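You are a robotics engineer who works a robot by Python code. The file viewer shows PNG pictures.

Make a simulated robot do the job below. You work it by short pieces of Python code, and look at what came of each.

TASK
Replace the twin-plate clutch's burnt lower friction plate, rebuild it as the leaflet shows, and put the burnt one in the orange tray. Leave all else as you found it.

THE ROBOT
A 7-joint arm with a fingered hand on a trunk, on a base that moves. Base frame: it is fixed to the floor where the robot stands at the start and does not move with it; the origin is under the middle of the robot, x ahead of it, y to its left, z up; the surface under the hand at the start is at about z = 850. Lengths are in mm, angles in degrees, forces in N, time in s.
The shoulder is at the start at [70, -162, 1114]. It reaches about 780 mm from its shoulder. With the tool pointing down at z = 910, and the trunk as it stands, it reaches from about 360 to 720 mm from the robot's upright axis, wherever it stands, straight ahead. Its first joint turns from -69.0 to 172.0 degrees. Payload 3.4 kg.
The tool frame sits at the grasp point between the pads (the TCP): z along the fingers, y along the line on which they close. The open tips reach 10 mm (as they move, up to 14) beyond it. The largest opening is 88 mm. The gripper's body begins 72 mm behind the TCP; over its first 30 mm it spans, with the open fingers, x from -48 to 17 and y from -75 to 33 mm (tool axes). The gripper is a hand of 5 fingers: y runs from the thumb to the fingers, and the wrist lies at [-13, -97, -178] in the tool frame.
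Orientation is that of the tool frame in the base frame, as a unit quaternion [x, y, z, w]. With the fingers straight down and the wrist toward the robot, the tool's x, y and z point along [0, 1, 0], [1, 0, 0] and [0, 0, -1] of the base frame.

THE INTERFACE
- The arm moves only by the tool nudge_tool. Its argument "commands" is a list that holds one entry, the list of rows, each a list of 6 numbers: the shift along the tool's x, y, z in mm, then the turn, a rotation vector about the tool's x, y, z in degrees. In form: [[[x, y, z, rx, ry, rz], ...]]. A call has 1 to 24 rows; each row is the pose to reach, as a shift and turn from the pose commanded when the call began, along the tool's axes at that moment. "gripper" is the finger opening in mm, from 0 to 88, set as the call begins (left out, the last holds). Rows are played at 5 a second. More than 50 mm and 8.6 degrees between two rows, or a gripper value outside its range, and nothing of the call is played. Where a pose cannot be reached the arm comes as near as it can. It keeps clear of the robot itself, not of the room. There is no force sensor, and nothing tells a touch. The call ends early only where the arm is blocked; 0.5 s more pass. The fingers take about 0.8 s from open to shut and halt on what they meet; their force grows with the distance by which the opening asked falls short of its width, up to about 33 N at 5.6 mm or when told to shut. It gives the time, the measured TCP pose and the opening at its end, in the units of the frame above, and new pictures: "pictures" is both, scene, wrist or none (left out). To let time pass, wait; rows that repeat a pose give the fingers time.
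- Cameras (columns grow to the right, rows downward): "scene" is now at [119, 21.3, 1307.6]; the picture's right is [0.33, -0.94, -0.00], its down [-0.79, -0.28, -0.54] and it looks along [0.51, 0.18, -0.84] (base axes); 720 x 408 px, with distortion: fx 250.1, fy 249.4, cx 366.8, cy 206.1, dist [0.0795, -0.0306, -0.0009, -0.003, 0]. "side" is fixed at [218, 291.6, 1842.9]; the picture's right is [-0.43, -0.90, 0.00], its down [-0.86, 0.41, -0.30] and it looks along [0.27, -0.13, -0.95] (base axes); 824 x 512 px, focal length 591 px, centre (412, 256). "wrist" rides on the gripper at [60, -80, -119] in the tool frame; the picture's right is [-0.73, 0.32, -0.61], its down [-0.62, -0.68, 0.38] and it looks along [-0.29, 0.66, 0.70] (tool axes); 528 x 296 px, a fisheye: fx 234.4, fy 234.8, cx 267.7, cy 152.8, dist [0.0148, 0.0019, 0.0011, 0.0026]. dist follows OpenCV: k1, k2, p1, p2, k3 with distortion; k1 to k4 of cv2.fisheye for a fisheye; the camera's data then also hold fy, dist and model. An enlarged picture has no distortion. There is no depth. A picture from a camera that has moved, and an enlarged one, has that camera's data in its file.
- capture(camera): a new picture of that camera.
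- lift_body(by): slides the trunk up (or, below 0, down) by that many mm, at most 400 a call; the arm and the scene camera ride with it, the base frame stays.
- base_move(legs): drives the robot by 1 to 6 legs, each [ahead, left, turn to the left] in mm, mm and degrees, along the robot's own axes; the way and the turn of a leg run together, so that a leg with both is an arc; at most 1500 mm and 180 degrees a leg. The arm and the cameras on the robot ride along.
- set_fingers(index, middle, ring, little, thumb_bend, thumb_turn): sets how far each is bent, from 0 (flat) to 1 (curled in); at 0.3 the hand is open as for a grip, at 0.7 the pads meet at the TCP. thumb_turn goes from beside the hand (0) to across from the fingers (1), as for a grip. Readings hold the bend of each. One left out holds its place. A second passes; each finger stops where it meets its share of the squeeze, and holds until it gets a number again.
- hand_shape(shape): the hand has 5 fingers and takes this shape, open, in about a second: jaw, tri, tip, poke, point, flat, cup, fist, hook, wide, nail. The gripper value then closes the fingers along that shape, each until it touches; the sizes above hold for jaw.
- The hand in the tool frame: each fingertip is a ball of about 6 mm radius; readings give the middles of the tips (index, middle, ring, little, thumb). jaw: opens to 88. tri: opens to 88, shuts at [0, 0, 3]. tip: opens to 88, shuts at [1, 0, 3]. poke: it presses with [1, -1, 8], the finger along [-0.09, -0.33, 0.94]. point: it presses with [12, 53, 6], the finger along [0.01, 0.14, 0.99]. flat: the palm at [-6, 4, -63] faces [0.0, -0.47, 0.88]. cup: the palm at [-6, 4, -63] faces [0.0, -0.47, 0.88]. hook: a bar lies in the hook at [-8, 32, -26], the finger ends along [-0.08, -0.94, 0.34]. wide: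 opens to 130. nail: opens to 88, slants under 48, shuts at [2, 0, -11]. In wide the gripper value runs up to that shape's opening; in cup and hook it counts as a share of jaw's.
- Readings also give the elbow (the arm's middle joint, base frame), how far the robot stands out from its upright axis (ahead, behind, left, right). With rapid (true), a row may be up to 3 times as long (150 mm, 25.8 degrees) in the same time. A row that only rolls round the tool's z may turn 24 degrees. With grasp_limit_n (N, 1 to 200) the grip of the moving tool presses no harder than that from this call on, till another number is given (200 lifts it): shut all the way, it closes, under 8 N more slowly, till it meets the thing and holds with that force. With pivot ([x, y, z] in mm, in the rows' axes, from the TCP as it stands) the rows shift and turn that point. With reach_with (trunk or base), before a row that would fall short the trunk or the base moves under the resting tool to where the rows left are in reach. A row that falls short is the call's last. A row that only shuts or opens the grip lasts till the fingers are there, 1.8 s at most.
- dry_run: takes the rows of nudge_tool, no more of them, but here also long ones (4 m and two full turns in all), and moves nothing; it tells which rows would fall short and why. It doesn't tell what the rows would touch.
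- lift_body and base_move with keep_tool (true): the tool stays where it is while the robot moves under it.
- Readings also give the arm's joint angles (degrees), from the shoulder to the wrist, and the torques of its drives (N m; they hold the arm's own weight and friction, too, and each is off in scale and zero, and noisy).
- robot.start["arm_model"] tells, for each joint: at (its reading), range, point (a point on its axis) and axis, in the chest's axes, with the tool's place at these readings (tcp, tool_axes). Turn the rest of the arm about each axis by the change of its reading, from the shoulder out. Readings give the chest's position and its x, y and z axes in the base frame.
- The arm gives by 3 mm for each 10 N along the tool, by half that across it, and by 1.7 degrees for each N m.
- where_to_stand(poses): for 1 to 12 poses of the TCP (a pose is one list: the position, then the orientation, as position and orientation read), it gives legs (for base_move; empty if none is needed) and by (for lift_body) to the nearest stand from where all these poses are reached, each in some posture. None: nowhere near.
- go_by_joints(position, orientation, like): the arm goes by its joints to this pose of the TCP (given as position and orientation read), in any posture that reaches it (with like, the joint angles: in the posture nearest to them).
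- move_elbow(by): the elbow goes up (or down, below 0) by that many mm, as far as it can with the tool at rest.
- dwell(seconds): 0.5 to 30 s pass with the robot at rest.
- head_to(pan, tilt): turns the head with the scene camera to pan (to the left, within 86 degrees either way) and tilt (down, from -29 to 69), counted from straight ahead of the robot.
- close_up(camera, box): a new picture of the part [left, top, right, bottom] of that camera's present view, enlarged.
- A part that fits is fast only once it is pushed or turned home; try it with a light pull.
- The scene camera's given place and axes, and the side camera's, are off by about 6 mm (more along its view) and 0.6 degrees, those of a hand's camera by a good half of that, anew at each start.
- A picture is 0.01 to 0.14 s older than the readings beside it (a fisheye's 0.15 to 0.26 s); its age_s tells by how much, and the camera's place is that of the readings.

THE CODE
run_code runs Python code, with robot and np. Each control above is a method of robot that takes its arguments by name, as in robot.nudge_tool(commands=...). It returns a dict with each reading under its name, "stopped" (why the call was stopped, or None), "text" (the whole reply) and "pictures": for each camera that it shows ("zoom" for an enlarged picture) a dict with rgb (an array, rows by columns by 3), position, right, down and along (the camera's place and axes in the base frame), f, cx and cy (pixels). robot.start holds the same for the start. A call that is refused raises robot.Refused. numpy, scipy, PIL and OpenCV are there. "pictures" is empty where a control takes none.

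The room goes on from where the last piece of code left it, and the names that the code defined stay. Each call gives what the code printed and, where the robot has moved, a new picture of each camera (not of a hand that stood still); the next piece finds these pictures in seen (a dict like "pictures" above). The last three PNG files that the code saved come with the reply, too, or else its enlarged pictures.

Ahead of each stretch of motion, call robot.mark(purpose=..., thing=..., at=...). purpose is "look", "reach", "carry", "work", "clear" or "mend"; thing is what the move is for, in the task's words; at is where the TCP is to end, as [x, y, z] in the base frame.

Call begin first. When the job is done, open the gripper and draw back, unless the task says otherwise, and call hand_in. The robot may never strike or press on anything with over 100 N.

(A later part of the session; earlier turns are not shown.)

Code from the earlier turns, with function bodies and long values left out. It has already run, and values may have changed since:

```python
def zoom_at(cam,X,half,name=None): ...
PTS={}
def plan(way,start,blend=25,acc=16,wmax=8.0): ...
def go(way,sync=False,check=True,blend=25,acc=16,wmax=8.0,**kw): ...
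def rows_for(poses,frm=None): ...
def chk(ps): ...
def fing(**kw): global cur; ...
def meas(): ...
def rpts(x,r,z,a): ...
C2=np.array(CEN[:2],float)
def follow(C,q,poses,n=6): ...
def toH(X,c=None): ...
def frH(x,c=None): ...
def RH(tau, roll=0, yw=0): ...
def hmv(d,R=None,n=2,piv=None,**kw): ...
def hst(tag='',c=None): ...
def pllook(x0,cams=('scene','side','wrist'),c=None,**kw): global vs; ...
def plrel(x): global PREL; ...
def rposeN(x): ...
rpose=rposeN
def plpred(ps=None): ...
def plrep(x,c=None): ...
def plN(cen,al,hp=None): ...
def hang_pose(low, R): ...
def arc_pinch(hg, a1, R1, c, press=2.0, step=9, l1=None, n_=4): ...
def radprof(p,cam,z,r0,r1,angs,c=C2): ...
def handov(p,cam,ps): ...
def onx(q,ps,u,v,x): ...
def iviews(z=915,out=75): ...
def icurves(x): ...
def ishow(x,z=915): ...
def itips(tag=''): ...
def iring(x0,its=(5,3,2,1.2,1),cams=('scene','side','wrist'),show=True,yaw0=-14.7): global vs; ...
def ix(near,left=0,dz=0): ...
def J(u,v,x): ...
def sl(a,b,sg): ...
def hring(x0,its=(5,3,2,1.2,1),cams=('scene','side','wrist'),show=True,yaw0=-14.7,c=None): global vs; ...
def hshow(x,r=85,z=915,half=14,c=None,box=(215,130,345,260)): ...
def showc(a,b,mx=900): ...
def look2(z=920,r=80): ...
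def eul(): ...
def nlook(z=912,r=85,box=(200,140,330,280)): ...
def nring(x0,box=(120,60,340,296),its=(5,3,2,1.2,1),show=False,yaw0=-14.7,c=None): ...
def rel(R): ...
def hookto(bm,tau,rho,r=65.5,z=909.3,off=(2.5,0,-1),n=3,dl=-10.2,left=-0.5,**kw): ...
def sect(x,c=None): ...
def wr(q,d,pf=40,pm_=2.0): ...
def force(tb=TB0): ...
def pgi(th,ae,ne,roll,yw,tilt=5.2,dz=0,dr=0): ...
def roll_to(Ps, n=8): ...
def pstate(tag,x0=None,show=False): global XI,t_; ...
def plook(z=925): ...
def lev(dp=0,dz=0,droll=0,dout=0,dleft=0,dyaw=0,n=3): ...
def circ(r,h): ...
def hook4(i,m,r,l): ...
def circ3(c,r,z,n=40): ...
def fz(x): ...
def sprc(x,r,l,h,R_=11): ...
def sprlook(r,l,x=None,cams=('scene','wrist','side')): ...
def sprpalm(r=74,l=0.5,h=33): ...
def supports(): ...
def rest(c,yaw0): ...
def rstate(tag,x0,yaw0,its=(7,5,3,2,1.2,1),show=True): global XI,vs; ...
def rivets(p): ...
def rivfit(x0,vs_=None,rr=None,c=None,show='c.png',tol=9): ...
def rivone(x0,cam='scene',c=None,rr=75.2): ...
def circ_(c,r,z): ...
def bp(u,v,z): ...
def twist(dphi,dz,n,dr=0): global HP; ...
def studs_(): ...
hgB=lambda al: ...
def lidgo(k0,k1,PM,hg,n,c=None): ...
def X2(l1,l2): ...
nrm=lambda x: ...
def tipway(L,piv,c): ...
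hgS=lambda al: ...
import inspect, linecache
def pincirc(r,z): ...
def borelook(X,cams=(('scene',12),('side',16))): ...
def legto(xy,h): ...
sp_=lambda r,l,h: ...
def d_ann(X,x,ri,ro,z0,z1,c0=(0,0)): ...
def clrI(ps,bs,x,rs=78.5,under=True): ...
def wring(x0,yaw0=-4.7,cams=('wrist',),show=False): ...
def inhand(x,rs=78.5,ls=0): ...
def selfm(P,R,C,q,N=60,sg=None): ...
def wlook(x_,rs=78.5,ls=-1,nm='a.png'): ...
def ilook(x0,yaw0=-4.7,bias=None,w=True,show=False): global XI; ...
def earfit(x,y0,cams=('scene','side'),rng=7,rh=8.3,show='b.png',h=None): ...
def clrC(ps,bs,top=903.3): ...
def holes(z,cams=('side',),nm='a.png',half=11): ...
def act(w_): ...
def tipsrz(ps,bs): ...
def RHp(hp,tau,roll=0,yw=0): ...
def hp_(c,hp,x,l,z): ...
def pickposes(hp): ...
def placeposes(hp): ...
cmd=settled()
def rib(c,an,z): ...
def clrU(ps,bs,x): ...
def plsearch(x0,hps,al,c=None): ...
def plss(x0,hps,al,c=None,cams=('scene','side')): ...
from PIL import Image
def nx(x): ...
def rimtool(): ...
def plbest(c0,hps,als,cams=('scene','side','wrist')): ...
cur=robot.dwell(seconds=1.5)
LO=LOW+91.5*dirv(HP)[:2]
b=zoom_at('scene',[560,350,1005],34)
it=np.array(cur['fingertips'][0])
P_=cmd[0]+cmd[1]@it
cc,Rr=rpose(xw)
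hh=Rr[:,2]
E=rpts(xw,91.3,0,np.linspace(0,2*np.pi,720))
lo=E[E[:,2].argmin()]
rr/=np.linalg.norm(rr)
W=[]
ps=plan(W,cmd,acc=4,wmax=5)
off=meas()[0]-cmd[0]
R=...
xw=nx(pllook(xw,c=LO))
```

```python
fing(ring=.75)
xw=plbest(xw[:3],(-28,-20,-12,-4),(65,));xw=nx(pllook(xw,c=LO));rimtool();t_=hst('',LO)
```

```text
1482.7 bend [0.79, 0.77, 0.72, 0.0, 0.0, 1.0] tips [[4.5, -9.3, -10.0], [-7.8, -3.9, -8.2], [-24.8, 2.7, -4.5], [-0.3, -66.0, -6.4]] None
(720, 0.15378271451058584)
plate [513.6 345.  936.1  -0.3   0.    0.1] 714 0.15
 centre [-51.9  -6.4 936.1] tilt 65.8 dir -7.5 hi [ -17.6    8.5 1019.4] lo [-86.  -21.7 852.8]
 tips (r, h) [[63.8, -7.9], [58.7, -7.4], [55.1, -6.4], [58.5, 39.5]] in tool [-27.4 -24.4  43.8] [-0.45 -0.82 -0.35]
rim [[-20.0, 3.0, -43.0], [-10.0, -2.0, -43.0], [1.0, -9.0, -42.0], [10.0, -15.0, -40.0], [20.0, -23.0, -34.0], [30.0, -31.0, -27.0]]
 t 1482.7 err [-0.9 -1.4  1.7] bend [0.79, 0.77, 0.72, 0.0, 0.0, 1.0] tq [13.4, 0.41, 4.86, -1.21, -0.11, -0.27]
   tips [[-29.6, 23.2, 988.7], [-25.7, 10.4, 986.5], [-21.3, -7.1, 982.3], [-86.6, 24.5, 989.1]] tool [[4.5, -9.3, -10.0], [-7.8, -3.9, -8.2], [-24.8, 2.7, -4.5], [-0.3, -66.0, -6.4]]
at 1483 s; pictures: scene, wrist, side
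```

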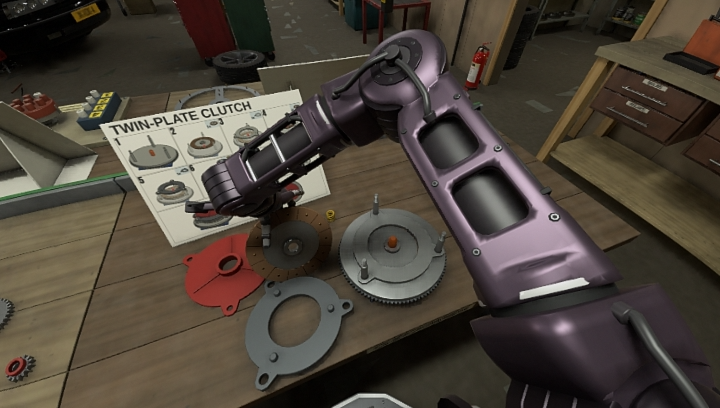

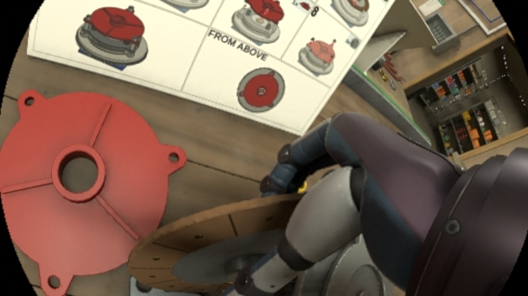

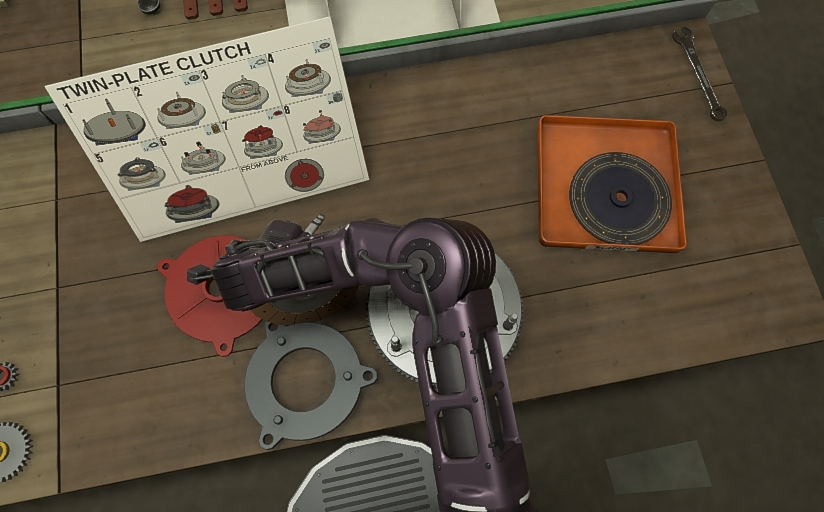

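```python
hmv([0,0,0],RH(4,0,7),n=4,piv=np.array(cur['fingertips'][0]))
xw=plbest(xw[:3],(-20,-12,-4,4),(65,));xw=nx(pllook(xw,c=LO));rimtool();t_=hst('',LO)
```

```text
(754, 0.15373278639336202)
plate [514.  344.2 935.1 -35.4   5.   16.6] 762 0.15
 centre [-51.1  -6.9 935.1] tilt 65.2 dir -8.1 hi [ -15.9    8.2 1017.9] lo [-86.5 -21.7 852.2]
 tips (r, h) [[63.3, -7.7], [59.2, -8.0], [58.4, -9.1], [48.9, 45.0]] in tool [-22.5 -30.   44.8] [-0.26 -0.9  -0.36]
rim [[-20.0, -1.0, -42.0], [-10.0, -4.0, -42.0], [-1.0, -7.0, -41.0], [10.0, -11.0, -39.0], [19.0, -15.0, -35.0], [30.0, -20.0, -30.0]]
 t 1484.0 err [-1.2 -1.9  1.4] bend [0.79, 0.77, 0.74, 0.0, 0.0, 1.0] tq [12.64, -0.7, 4.98, -1.04, -0.22, -0.2]
   tips [[-28.5, 22.7, 986.8], [-23.6, 10.4, 985.3], [-17.3, -3.6, 983.4], [-85.8, 11.4, 988.7]] tool [[4.3, -7.8, -8.6], [-8.5, -4.3, -7.3], [-23.1, 0.5, -5.8], [-0.3, -66.0, -6.4]]
at 1484 s; pictures: scene, wrist, side
```

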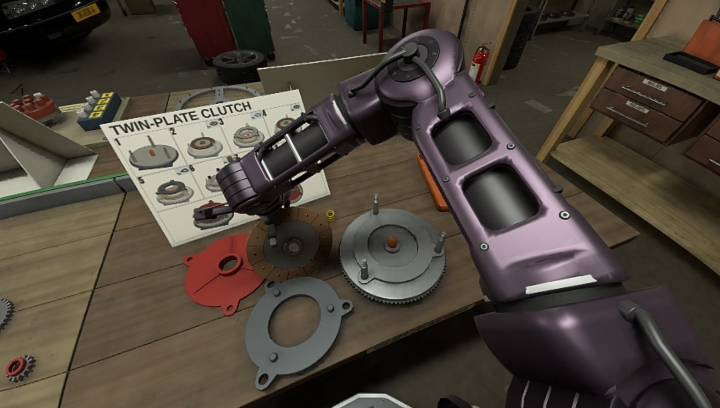

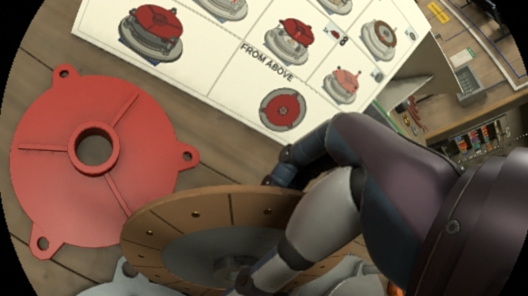

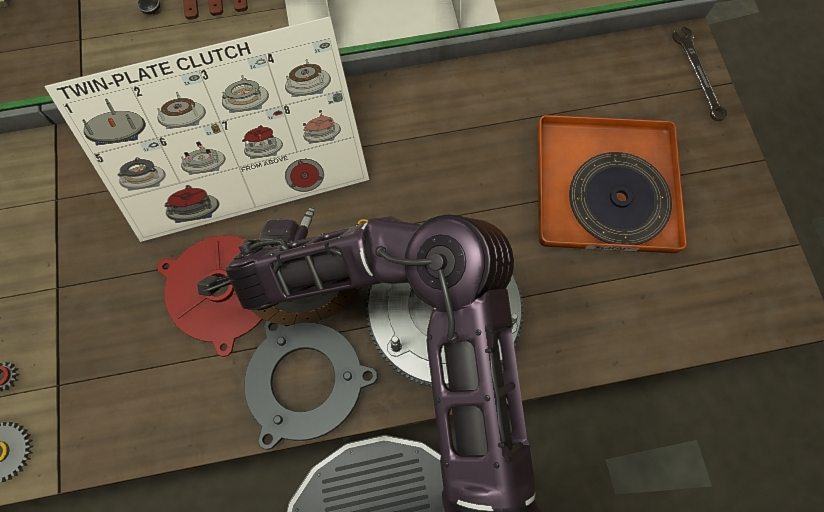

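```python
fing(thumb_bend=.95,thumb_turn=1.0)
t_=hst('pinch',LO)
xw=plbest(xw[:3],(-28,-20,-12,-4),(62,67));xw=nx(pllook(xw,c=LO));rimtool()
```

```text
1485.5 bend [0.75, 0.76, 0.76, 0.0, 0.62, 1.0] tips [[5.0, 1.7, -4.9], [-9.3, -1.7, -6.8], [-22.1, -3.6, -8.9], [2.1, -13.4, 2.1]] None
pinch t 1485.5 err [-2.4 -1.4  1.5] bend [0.75, 0.76, 0.76, 0.0, 0.62, 1.0] tq [14.33, 0.56, 5.21, -2.07, -0.6, -0.33]
   tips [[-20.7, 25.0, 982.6], [-22.2, 10.4, 984.7], [-22.4, -2.5, 987.0], [-35.8, 20.2, 976.7]] tool [[5.0, 1.7, -4.9], [-9.3, -1.7, -6.8], [-22.1, -3.6, -8.9], [2.1, -13.4, 2.1]]
(619, 0.16579947873762285)
plate [ 516.3  345.9  935.2 -300.9  203.8  171.8] 618 0.18
 centre [-50.1  -4.3 935.2] tilt 64.7 dir -34.1 hi [ -11.1   -6.2 1017.7] lo [-89.   -1.9 852.6]
 tips (r, h) [[62.8, -4.9], [58.6, -3.3], [58.7, -2.8], [50.0, 6.0]] in tool [-20.6 -27.2  44.8] [ 0.15 -0.92 -0.36]
rim [[-20.0, 1.0, -42.0], [-11.0, 3.0, -41.0], [0.0, 4.0, -39.0], [9.0, 4.0, -36.0], [20.0, 4.0, -31.0], [31.0, 3.0, -25.0]]
at 1486 s; pictures: scene, wrist, side
```

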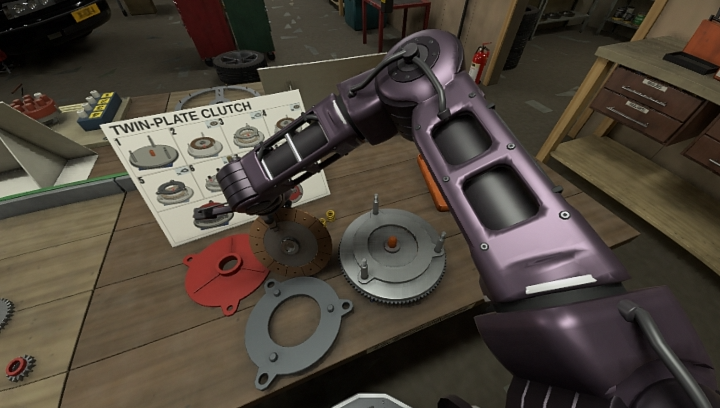

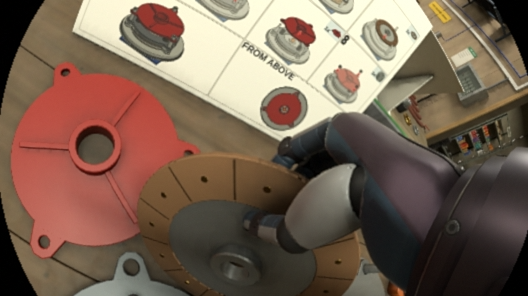

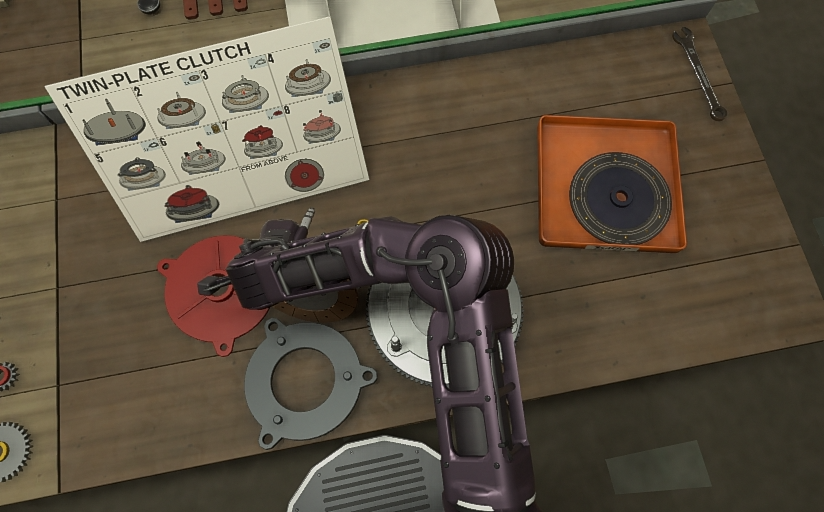

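```python
robot.mark(purpose='carry',thing='upper friction plate',at=[505,365,1015])
PP=np.array([-2.,-6,-2]);print(toH(cmd[0]+cmd[1]@PP,LO))
p0_=toH(cmd[0]+cmd[1]@PP,LO);R=RH(2,0,9)
go(tipway([(p0_+[-22,-2,9],RH(3.5,0,7.5),8),(p0_+[-40,-7,16],RH(2.5,0,8.5),7),(p0_+[-44,-12,32],R,5)],PP,LO),acc=3,wmax=4)
t_=hst('lift',LO)
xw=plbest(frH([-70,3,955],LO),(-50,-40,-30,-20,-10),(84,92));xw=nx(pllook(xw,c=LO));rimtool()
```

```text
[-25.28  18.47 978.73]
t 1488.1 tcp [ 510.86  361.1  1010.13] yaw -22.4 tilt [-1.76  0.62] err [-0.75 -3.59  1.61] (end [-2.61 -2.99  1.08] ) gap 0.0 q [112.0, 13.0, -119.6, 112.5, 65.6, -71.2, 114.9] tq [13.53, 1.0, 5.98, -2.24, -0.66, -0.29, -0.02]
lift t 1488.1 err [ 0.3 -3.7  1.3] bend [0.75, 0.74, 0.74, 0.0, 0.62, 1.0] tq [13.53, 1.0, 5.98, -2.24, -0.66, -0.29]
   tips [[-63.5, 10.8, 1015.3], [-61.6, -2.8, 1013.0], [-61.1, -16.5, 1017.3], [-73.5, 5.4, 1010.2]] tool [[5.0, 0.6, -5.5], [-8.7, 0.5, -3.1], [-22.3, -1.3, -7.4], [1.2, -10.0, 0.0]]
(658, 0.21457330890220316)
plate [  506.7   360.6   957.9 -3157.4  1864.    -45.3] 668 0.2
 centre [-65.8   3.3 957.9] tilt 90.7 dir -30.6 hi [ -67.     3.3 1049.2] lo [-64.7   3.7 866.6]
 tips (r, h) [[57.8, -3.2], [55.3, -4.9], [62.6, -5.2], [52.4, 7.0]] in tool [-2. -1. 52.] [ 0.14 -0.99  0.04]
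rim [[-19.0, -12.0, -37.0], [-10.0, -11.0, -39.0], [-0.0, -10.0, -39.0], [11.0, -8.0, -38.0], [20.0, -7.0, -37.0], [31.0, -5.0, -34.0]]
at 1488 s; pictures: scene, wrist, side
```

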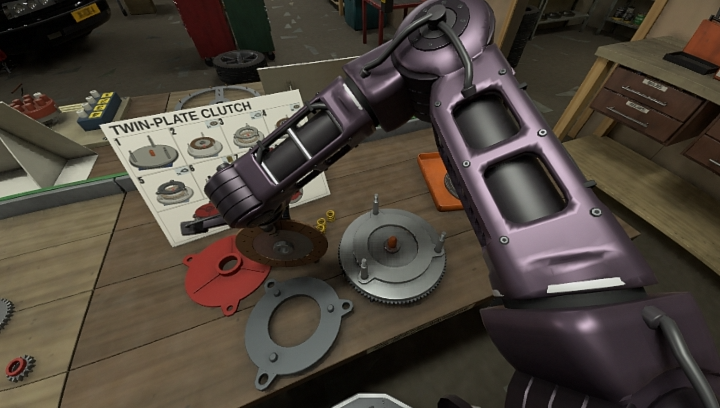

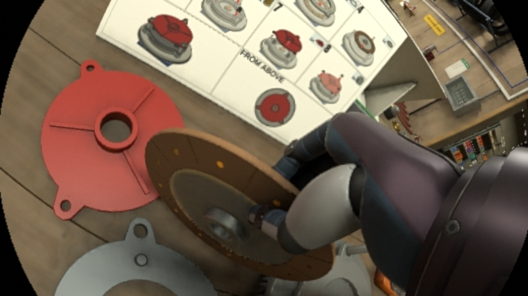

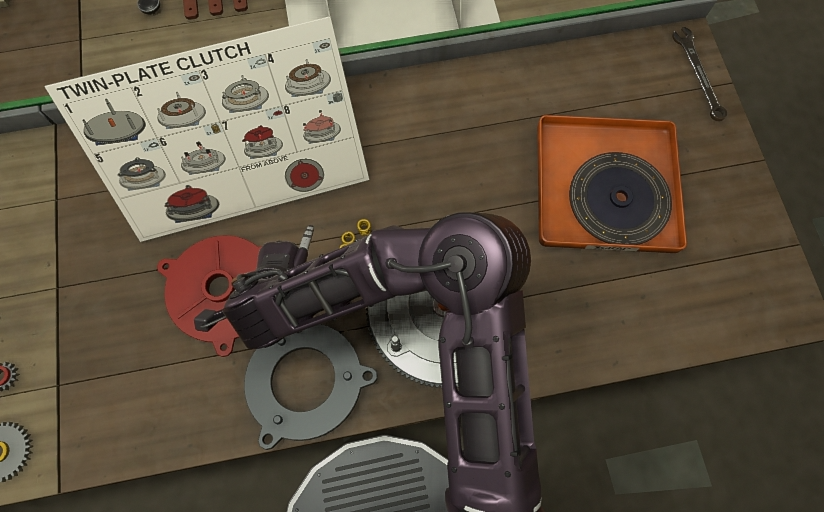

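```python
plrel(xw);HP=45.3;print(PREL,cur['joint angles'])
Rl=RH(2,0,8);here=cmd[0].copy()
pA=hang_pose(frH([165,18,948],C2),RH(2,0,-18));pB=hang_pose(frH([70,0,952],C2),Rl);pC=hang_pose(frH([-80,0,950],C2),Rl);pD=hang_pose(frH([-86,0,930],C2),Rl)
W=[(here+[2,-4,45],RH(2,0,-64),16,20),(pA,RH(2,0,-22),24,30),(pB,Rl,24,30),(pC,Rl,20,10),(pD,Rl,8)]
ps=plan(W,cmd,acc=3.5,wmax=4.5);print(len(ps),chk(ps[::2]+[ps[-1]]))
def plclear(ps,top=976.7):
    out=[]
    for p,R in ps:
        x=plpred((p,R));E=np.vstack([rpts(x,91.5,z,np.linspace(0,2*np.pi,360)) for z in(0,4.8)]);m=[]
        for c,r,t in[(PTS['A'],7,top),(PTS['B'],7,top),(PTS['C'],7,top),(C2,10,934.7)]:
            dh=np.maximum(np.hypot(*(E[:,:2]-np.array(c)[:2]).T)-r,0);dz=np.maximum(E[:,2]-t,0);m.append(np.hypot(dh,dz).min())
        out.append(m+[E[:,2].min()])
    return np.array(out)
print(plclear(ps).round(0)[::2])
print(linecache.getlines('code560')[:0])
import linecache,re
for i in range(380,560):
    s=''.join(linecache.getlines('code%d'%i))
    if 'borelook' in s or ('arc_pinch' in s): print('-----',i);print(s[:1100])
```

```text
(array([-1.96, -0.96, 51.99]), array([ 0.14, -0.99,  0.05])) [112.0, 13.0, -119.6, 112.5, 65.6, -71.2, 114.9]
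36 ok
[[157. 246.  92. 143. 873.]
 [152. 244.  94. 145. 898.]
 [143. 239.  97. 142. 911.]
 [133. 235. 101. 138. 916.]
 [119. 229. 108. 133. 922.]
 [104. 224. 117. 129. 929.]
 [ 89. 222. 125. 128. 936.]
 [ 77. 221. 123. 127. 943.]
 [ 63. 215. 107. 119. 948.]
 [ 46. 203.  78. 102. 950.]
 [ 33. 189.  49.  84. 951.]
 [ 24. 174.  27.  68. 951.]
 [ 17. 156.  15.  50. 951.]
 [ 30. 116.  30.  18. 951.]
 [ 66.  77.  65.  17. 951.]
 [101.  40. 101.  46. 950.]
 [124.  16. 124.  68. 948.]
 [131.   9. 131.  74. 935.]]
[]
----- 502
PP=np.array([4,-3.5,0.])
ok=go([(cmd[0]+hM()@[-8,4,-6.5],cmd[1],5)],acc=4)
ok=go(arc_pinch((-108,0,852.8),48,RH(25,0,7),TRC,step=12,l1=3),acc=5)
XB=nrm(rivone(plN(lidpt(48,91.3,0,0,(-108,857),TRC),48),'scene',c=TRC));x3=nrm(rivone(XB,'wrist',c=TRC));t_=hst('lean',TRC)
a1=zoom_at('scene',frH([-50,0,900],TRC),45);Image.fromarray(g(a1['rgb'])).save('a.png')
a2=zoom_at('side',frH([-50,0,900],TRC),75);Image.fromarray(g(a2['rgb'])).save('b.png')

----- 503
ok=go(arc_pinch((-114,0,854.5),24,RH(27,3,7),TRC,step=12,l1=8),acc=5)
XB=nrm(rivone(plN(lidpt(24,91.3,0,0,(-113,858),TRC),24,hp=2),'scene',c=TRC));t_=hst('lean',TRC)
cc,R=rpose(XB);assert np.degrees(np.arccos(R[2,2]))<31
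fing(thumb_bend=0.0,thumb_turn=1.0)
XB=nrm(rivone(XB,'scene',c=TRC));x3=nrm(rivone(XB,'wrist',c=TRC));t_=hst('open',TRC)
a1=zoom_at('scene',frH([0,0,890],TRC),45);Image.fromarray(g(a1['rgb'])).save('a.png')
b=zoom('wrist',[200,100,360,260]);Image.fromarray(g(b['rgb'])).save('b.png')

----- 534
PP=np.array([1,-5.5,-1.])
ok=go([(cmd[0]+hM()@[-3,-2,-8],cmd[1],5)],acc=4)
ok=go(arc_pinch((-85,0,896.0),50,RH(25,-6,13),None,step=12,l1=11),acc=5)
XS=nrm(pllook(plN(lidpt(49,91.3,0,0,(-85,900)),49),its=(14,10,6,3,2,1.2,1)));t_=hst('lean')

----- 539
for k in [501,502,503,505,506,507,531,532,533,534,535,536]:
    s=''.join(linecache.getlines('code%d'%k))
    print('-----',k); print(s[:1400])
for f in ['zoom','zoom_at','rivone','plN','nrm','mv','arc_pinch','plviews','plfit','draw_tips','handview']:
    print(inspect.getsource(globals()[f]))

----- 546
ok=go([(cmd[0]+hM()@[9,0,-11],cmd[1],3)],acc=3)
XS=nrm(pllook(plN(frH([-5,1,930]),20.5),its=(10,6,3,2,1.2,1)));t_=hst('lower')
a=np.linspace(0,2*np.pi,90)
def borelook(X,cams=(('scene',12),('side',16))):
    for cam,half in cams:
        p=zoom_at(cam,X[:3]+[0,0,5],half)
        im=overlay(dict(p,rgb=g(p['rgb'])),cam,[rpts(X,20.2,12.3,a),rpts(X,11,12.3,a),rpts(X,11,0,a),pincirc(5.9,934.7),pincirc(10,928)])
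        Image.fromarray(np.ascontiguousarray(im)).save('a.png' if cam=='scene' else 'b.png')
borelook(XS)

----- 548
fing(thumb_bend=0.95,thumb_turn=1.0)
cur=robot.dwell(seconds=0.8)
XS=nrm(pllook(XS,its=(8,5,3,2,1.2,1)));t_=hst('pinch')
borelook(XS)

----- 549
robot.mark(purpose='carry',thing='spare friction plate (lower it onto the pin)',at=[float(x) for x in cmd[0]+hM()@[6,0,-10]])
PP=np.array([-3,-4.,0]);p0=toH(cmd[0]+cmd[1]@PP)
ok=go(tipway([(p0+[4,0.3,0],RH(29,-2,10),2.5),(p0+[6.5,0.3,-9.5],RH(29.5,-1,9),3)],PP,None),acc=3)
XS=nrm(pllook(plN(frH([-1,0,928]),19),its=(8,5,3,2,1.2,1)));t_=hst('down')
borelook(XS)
at 1488 s; pictures: scene, wrist, side
```

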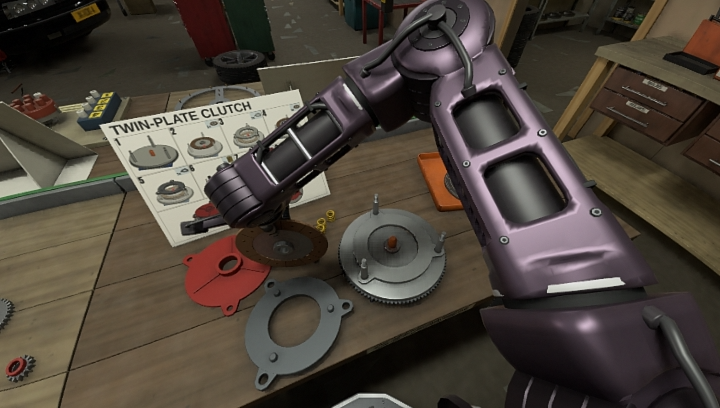

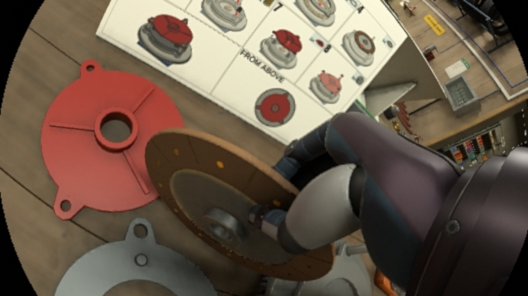

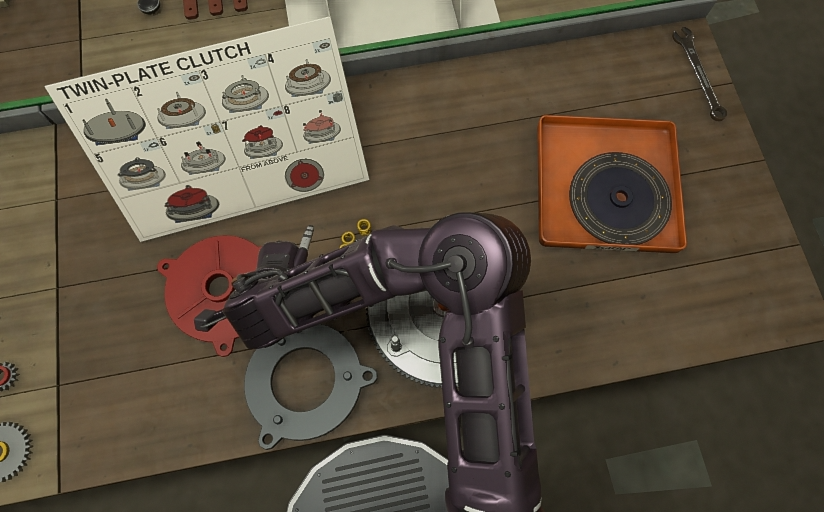

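```python
pA=hang_pose(frH([165,18,954],C2),RH(2,0,-18));pB=hang_pose(frH([70,0,958],C2),Rl);pC=hang_pose(frH([-66,0,954],C2),Rl);pD=hang_pose(frH([-78,0,926],C2),Rl)
robot.mark(purpose='carry',thing='upper friction plate',at=[float(x) for x in pD])
W=[(here+[2,-4,45],RH(2,0,-64),16,20),(pA,RH(2,0,-22),22,30),(pB,Rl,22,30),(pC,Rl,18,16),(pD,Rl,8)]
print(plclear(plan(W,cmd,acc=3,wmax=4.2)).min(0).round(0))
go(W,acc=3,wmax=4.2)
t_=hst('over',C2)
xw=nx(pllook(plpred(),c=C2,its=(10,7,5,3,2,1.2,1.0)));rimtool()
```

```text
[ 20.  15.  19.  21. 872.]
t 1497.0 tcp [ 337.87   96.27 1071.41] yaw 53.2 tilt [-1.17 -1.33] err [-0.62 -0.92  2.19] (end [-1.48 -1.29  1.98] ) gap 0.0 q [114.6, 87.8, -107.8, 117.7, 115.9, -67.9, -40.3] tq [6.89, -4.45, 7.36, -0.2, 0.64, 0.53, 0.06]
over t 1497.0 err [-1.5 -0.   2.1] bend [0.75, 0.75, 0.75, 0.0, 0.62, 1.0] tq [6.89, -4.45, 7.36, -0.2, 0.64, 0.53]
   tips [[-77.9, 6.5, 1075.9], [-77.3, -5.4, 1077.2], [-76.9, -19.5, 1078.2], [-87.6, 3.6, 1071.5]] tool [[3.9, 0.5, -4.6], [-8.0, -0.6, -5.9], [-22.0, -2.2, -6.9], [2.3, -9.4, 0.1]]
plate [  336.3    92.6  1015.2 -1812.4 -1559.5     3. ] 1057 0.2
 centre [ -81.3    0.9 1015.2] tilt 89.9 dir 40.7 hi [ -81.2    0.6 1106.5] lo [-81.4   0.7 923.9]
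 tips (r, h) [[61.0, -2.8], [62.3, -4.4], [66.1, -5.9], [56.3, 6.6]] in tool [-1.4 -1.7 56.2] [ 0.22 -0.98  0.03]
rim [[-20.0, -13.0, -33.0], [-10.0, -11.0, -34.0], [0.0, -9.0, -35.0], [10.0, -7.0, -35.0], [21.0, -4.0, -33.0], [30.0, -2.0, -30.0]]
at 1497 s; pictures: scene, wrist, side
```

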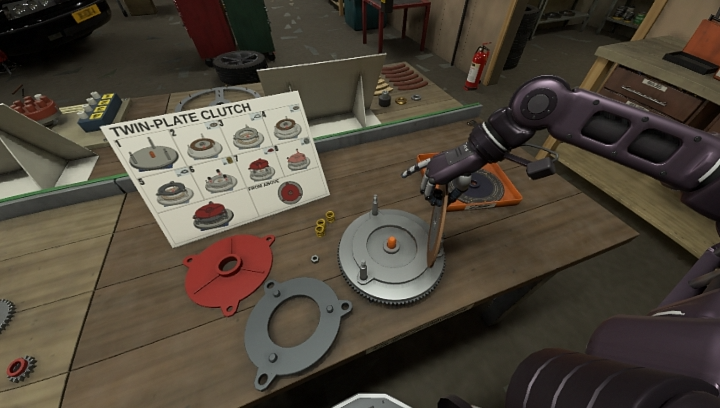

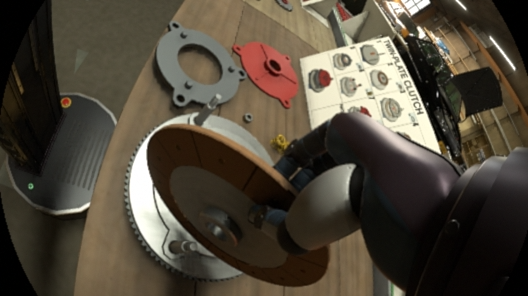

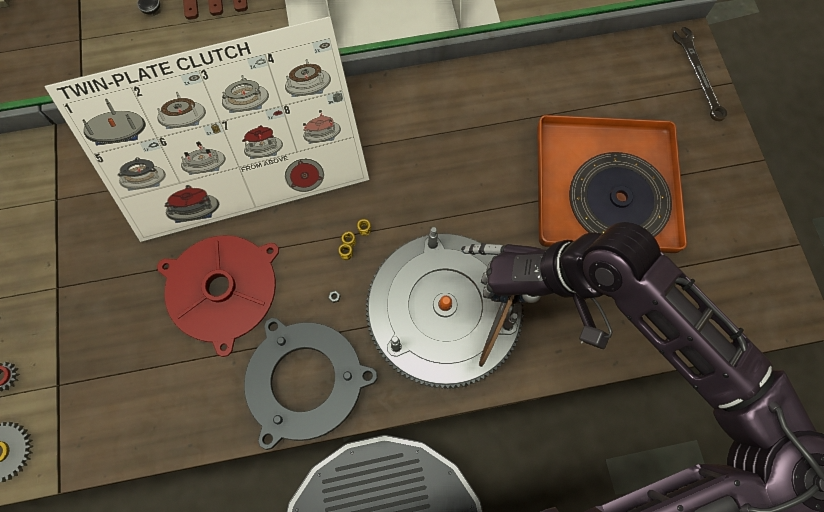

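```python
PP=np.array([-1.,-5,-2]);p0_=toH(cmd[0]+cmd[1]@PP,C2);print(p0_)
robot.mark(purpose='carry',thing='upper friction plate',at=[float(x) for x in frH([5,0,1030],C2)])
go(tipway([(p0_+[-7.3,-0.7,-7],RH(3,0,12),5),(p0_+[-7.3,-0.7,-14.5],RH(4,0,12.5),3.5)],PP,C2),acc=2.5)
t_=hst('down',C2)
xw=nx(pllook(plN(frH([-88,0,1003],C2),89.5),c=C2,its=(7,5,3,2,1.2,1.0)))
```

```text
[ -81.24    0.93 1071.39]
t 1498.6 tcp [ 332.11   91.1  1057.33] yaw 57.7 tilt [-2.14 -3.07] err [-1.33 -0.5   2.78] (end [-1.64 -1.39  2.45] ) gap 0.0 q [112.9, 87.2, -108.4, 116.4, 116.0, -69.4, -45.8] tq [6.1, -4.14, 6.74, -0.42, 0.47, 0.25, 0.0]
down t 1498.6 err [-1.7  0.4  2.6] bend [0.75, 0.75, 0.75, 0.0, 0.62, 1.0] tq [6.1, -4.14, 6.74, -0.42, 0.47, 0.25]
   tips [[-85.8, 6.6, 1061.7], [-84.2, -5.2, 1063.1], [-82.7, -19.2, 1064.2], [-95.1, 1.3, 1057.5]] tool [[3.9, 0.5, -4.6], [-8.0, -0.6, -5.9], [-22.0, -2.2, -6.9], [0.7, -9.4, 0.3]]
plate [ 330.1   86.  1001.5   -3.2   -3.3    0.1] 1001 0.22
 centre [ -90.3    0.7 1001.5] tilt 88.6 dir 45.7 hi [ -88.1    0.5 1092.8] lo [-92.5   0.5 910.3]
 tips (r, h) [[60.6, -3.1], [62.0, -4.6], [65.9, -5.9], [55.8, 6.1]] in tool [-1.  -1.2 55.8] [ 0.21 -0.98  0.04]
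at 1499 s; pictures: scene, wrist, side
```

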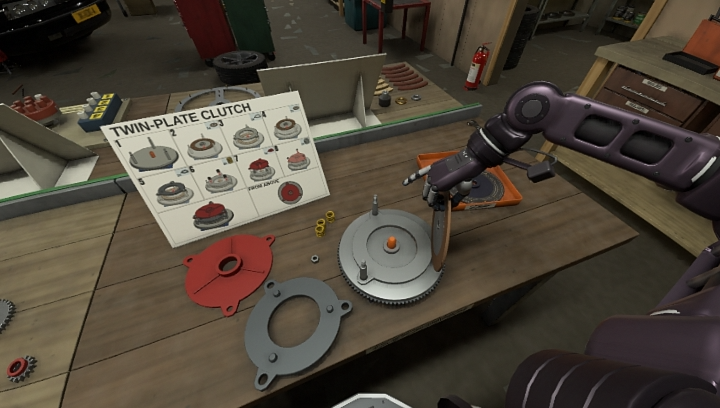

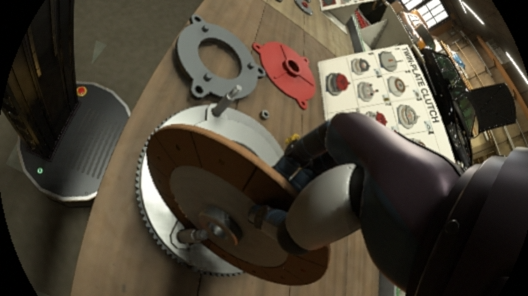

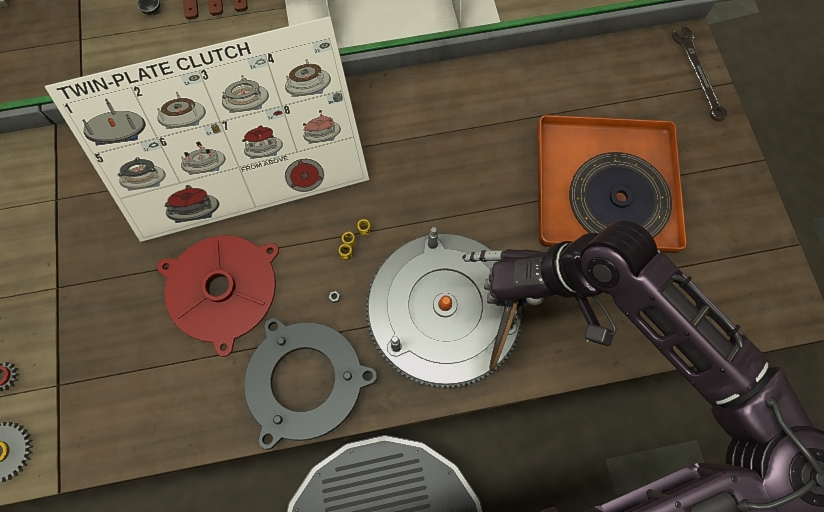

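```python
hg=np.array([-90.8,0.1,908.9]);pc=toH(cmd[0]+cmd[1]@PP,C2);L_=np.hypot(*(pc-hg)[[0,2]])-1.5;print(pc,L_)
def arcp(a,tau,yw,roll=0,L=None,l=0.1):
    L=L_ if L is None else L;a=np.radians(a);return (np.array([hg[0]+L*np.cos(a),l,hg[2]+L*np.sin(a)]),RH(tau,roll,yw))
seq=[(80,7,12),(68,12,11.5),(56,17,10.5),(44,22,9),(32,27,8),(22,31,7),(15,33,6)]
way=tipway([(*arcp(*s),12) for s in seq],PP,C2)
t=robot.dry_run(commands=[rows_for([(w[0],w[1]) for w in way],cmd)])['text'];print(t[:400])
C=(np.array(cur['chest position']),np.array(cur['chest axes']).T)
for o in follow(C,np.array(cur['joint angles']),[cmd]+[(w[0],w[1]) for w in way]): print(o)
print(cur['elbow'])
```

```text
[ -88.54    0.23 1056.89] 146.5077720567221
every row is in reach
fingertips at the last pose, as now bent (base frame): [[428.0, 193.0, 947.0], [438.0, 185.0, 949.0], [448.0, 176.0, 951.0], [509.0, 215.0, 935.0], [424.0, 183.0, 948.0]]
(13, array([ 117.,   81., -115.,  117.,  113.,  -66.,  -40.]), array([  66.,  -29., 1238.]))
(16, array([ 118.,   73., -119.,  117.,  109.,  -63.,  -32.]), array([ 107.,  -25., 1258.]))
(18, array([ 115.,   65., -120.,  116.,  105.,  -61.,  -24.]), array([ 149.,  -15., 1270.]))
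(20, array([ 112.,   57., -121.,  114.,  101.,  -60.,  -17.]), array([ 189.,    0., 1275.]))
(21, array([ 109.,   49., -122.,  110.,   98.,  -60.,  -11.]), array([ 226.,   19., 1273.]))
(21, array([ 106.,   44., -123.,  107.,   96.,  -60.,   -8.]), array([ 253.,   35., 1266.]))
(21, array([ 103.,   41., -123.,  104.,   94.,  -60.,   -6.]), array([ 266.,   44., 1257.]))
[37.4, -24.5, 1224.2]
at 1499 s; pictures: scene, wrist, side
```

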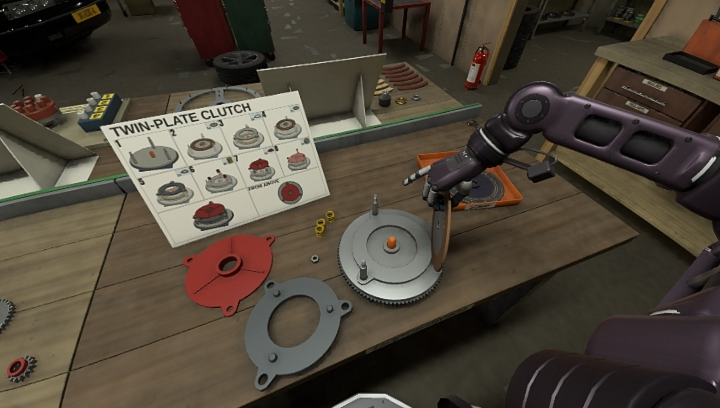

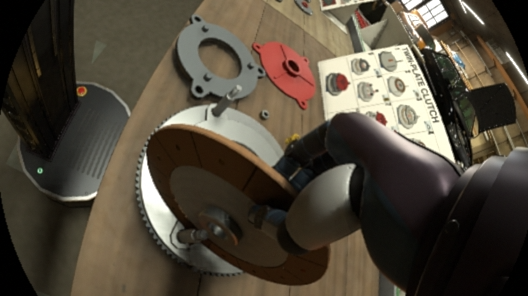

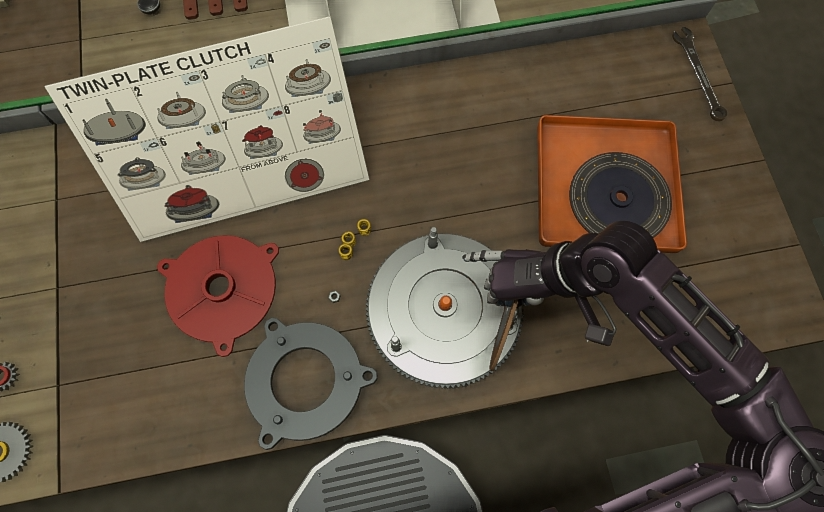

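```python
go(tipway([(*arcp(*s),12) for s in seq[:4]],PP,C2),acc=3.5,wmax=4)
t_=hst('lean',C2)
xw=nx(pllook(plN(frH([-92+91.5*np.cos(np.radians(44)),0,911+91.5*np.sin(np.radians(44))],C2),44),c=C2,its=(10,7,5,3,2,1.2,1.0)))
```

```text
t 1501.7 tcp [ 403.74  164.85 1010.89] yaw 54.3 tilt [-13.08 -17.99] err [-2.05  0.93  3.94] (end [-1.59  0.79  3.45] ) gap 0.0 q [112.5, 56.7, -119.4, 114.3, 100.9, -62.2, -15.8] tq [8.72, -2.76, 4.59, -1.05, -0.03, 0.4, -0.05]
lean t 1501.7 err [-0.7  1.9  3.7] bend [0.73, 0.74, 0.75, 0.0, 0.6, 1.0] tq [8.72, -2.76, 4.59, -1.05, -0.03, 0.4]
   tips [[22.1, 8.2, 1011.8], [20.7, -4.5, 1014.9], [21.6, -18.2, 1018.2], [8.5, 5.7, 1015.4]] tool [[3.8, 4.3, -3.1], [-8.5, 0.0, -4.6], [-22.1, -2.5, -7.2], [3.5, -9.8, -1.0]]
plate [ 373.6  131.8  974.3 -744.9 -389.3  850.1] 1175 0.2
 centre [-27.2   2.  974.3] tilt 44.7 dir 27.6 hi [  34.7  -17.8 1038.5] lo [-89.1  21.4 910.1]
 tips (r, h) [[62.0, -5.0], [62.9, -4.6], [68.4, -5.7], [54.2, 6.1]] in tool [  5.4 -26.9  50.7] [ 0.32 -0.85 -0.41]
at 1502 s; pictures: scene, wrist, side
```

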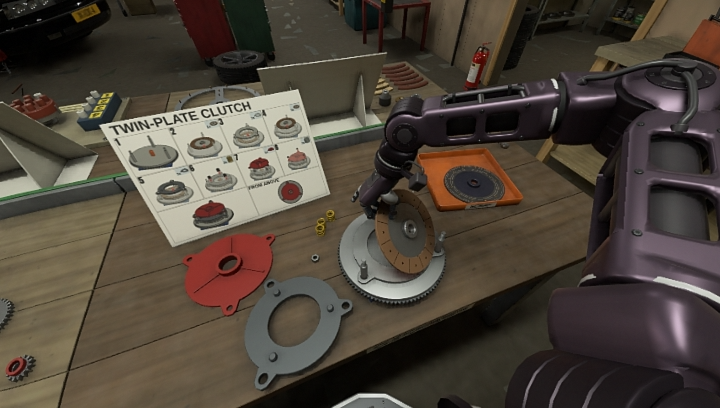

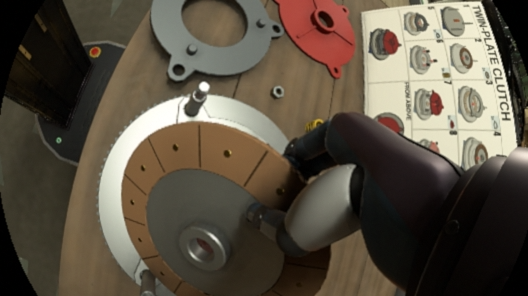

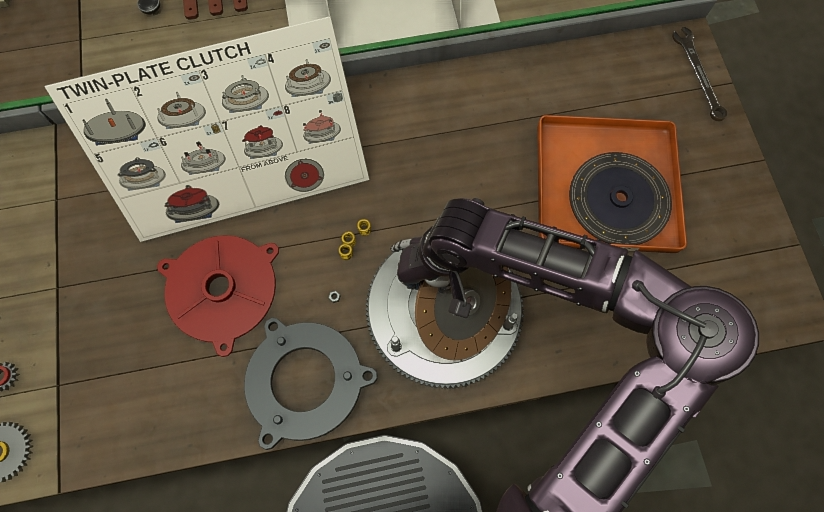

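```python
seq2=[(38,24,12.5,-4),(31,27,13,-7.5),(24,30,12,-9.5)]
go(tipway([(*arcp(*s,l=-1.2),9) for s in seq2],PP,C2),acc=3,wmax=3.5)
t_=hst('lean',C2)
a=np.linspace(0,2*np.pi,90)
xw=nx(pllook(plN(frH([-92+91.5*np.cos(np.radians(24)),0,911+91.5*np.sin(np.radians(24))],C2),24,38),c=C2,its=(10,7,5,3,2,1.2,1.0)))
borelook(xw)
```

```text
t 1504.6 tcp [424.2  183.42 968.99] yaw 62.7 tilt [-21.84 -19.25] err [-1.55  0.12  4.4 ] (end [-1.65 -0.7   5.31] ) gap 0.7 q [104.4, 44.2, -120.2, 99.8, 109.7, -64.9, -23.9] tq [10.09, -1.74, 4.88, -1.1, 0.24, 0.56, -0.12]
lean t 1504.6 err [-1.3  0.9  4.9] bend [0.73, 0.73, 0.73, 0.0, 0.58, 1.0] tq [10.09, -1.74, 4.88, -1.1, 0.24, 0.56]
   tips [[48.7, 7.3, 969.2], [50.2, -6.0, 968.8], [52.5, -19.1, 969.9], [36.3, 2.9, 975.6]] tool [[4.2, 4.8, -1.6], [-9.0, 2.7, -2.5], [-22.0, 0.7, -5.0], [3.5, -9.8, -1.0]]
plate [386.3 142.8 947.2  -3.4  -4.   11.9] 1219 0.1
 centre [-10.4   0.7 947.2] tilt 23.9 dir 49.3 hi [ 72.9   6.2 984.1] lo [-93.7  -5.1 910.2]
 tips (r, h) [[63.3, -3.9], [64.5, -4.5], [69.6, -4.1], [54.3, 7.1]] in tool [  6.6 -35.8  47.1] [ 0.2  -0.79 -0.58]
at 1505 s; pictures: scene, wrist, side, a.png, b.png
```

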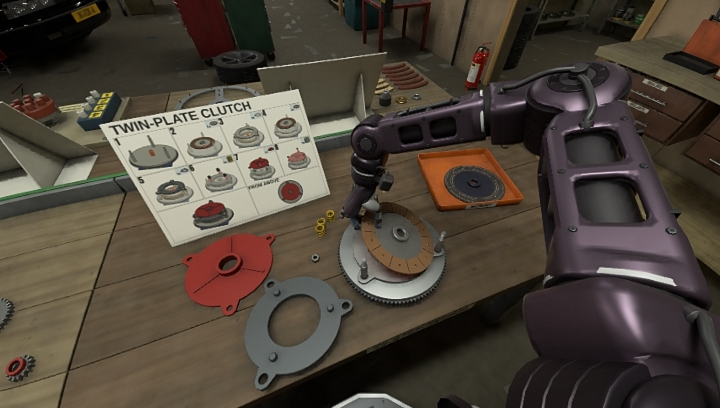

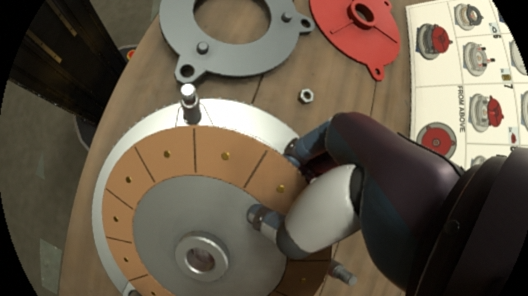

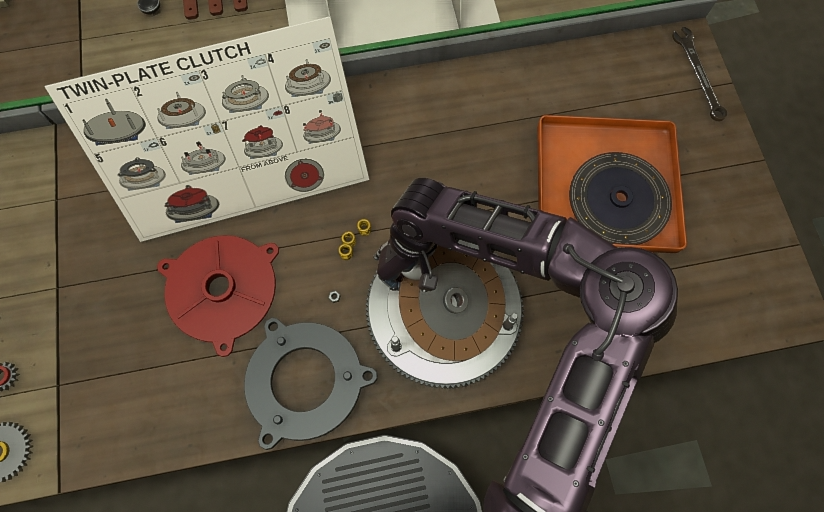

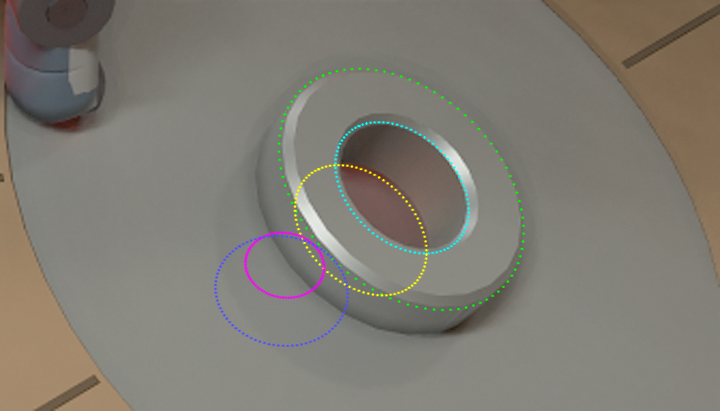

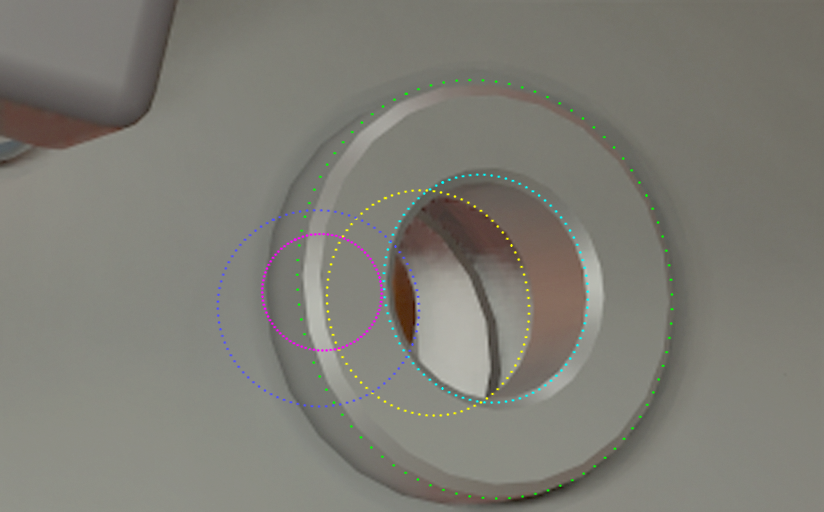

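```python
p0_=toH(cmd[0]+cmd[1]@PP,C2)
go(tipway([(p0_+[8,-0.3,-10],RH(31,-9,11.5),5),(p0_+[12,-0.5,-22],RH(32,-8.5,11),4)],PP,C2),acc=2.5,wmax=3)
t_=hst('lean',C2)
xw=nx(pllook(plN(frH([-91+91.5*np.cos(np.radians(15)),0,911+91.5*np.sin(np.radians(15))],C2),15,46),c=C2,its=(8,5,3,2,1.2,1.0)))
borelook(xw)
```

```text
t 1506.3 tcp [432.88 189.72 948.4 ] yaw 61.7 tilt [-23.25 -21.81] err [-1.68 -1.58  5.97] (end [-2.56 -0.2   4.27] ) gap 2.0 q [101.6, 39.3, -121.2, 96.6, 107.3, -64.3, -20.6] tq [10.67, -2.48, 6.09, -0.79, 0.31, 1.99, -0.2]
lean t 1506.3 err [-2.1  0.9  5.1] bend [0.72, 0.73, 0.73, 0.0, 0.56, 1.0] tq [10.67, -2.48, 6.09, -0.79, 0.31, 1.99]
   tips [[59.8, 6.6, 946.9], [61.5, -6.5, 945.7], [63.4, -22.0, 947.2], [47.5, 1.5, 955.2]] tool [[4.2, 4.8, -1.6], [-9.0, 3.7, -1.8], [-24.2, 0.7, -4.4], [2.8, -10.8, -1.7]]
plate [391.4 148.1 935.7 -13.4 -15.3  78.7] 1048 0.21
 centre [ -3.1   0.8 935.7] tilt 14.5 dir 48.8 hi [ 85.2   5.8 958.5] lo [-91.3  -4.6 912.9]
 tips (r, h) [[64.0, -4.9], [65.5, -6.3], [71.1, -5.1], [53.9, 6.2]] in tool [  8.7 -41.6  42.6] [ 0.18 -0.72 -0.67]
at 1506 s; pictures: scene, wrist, side, a.png, b.png
```

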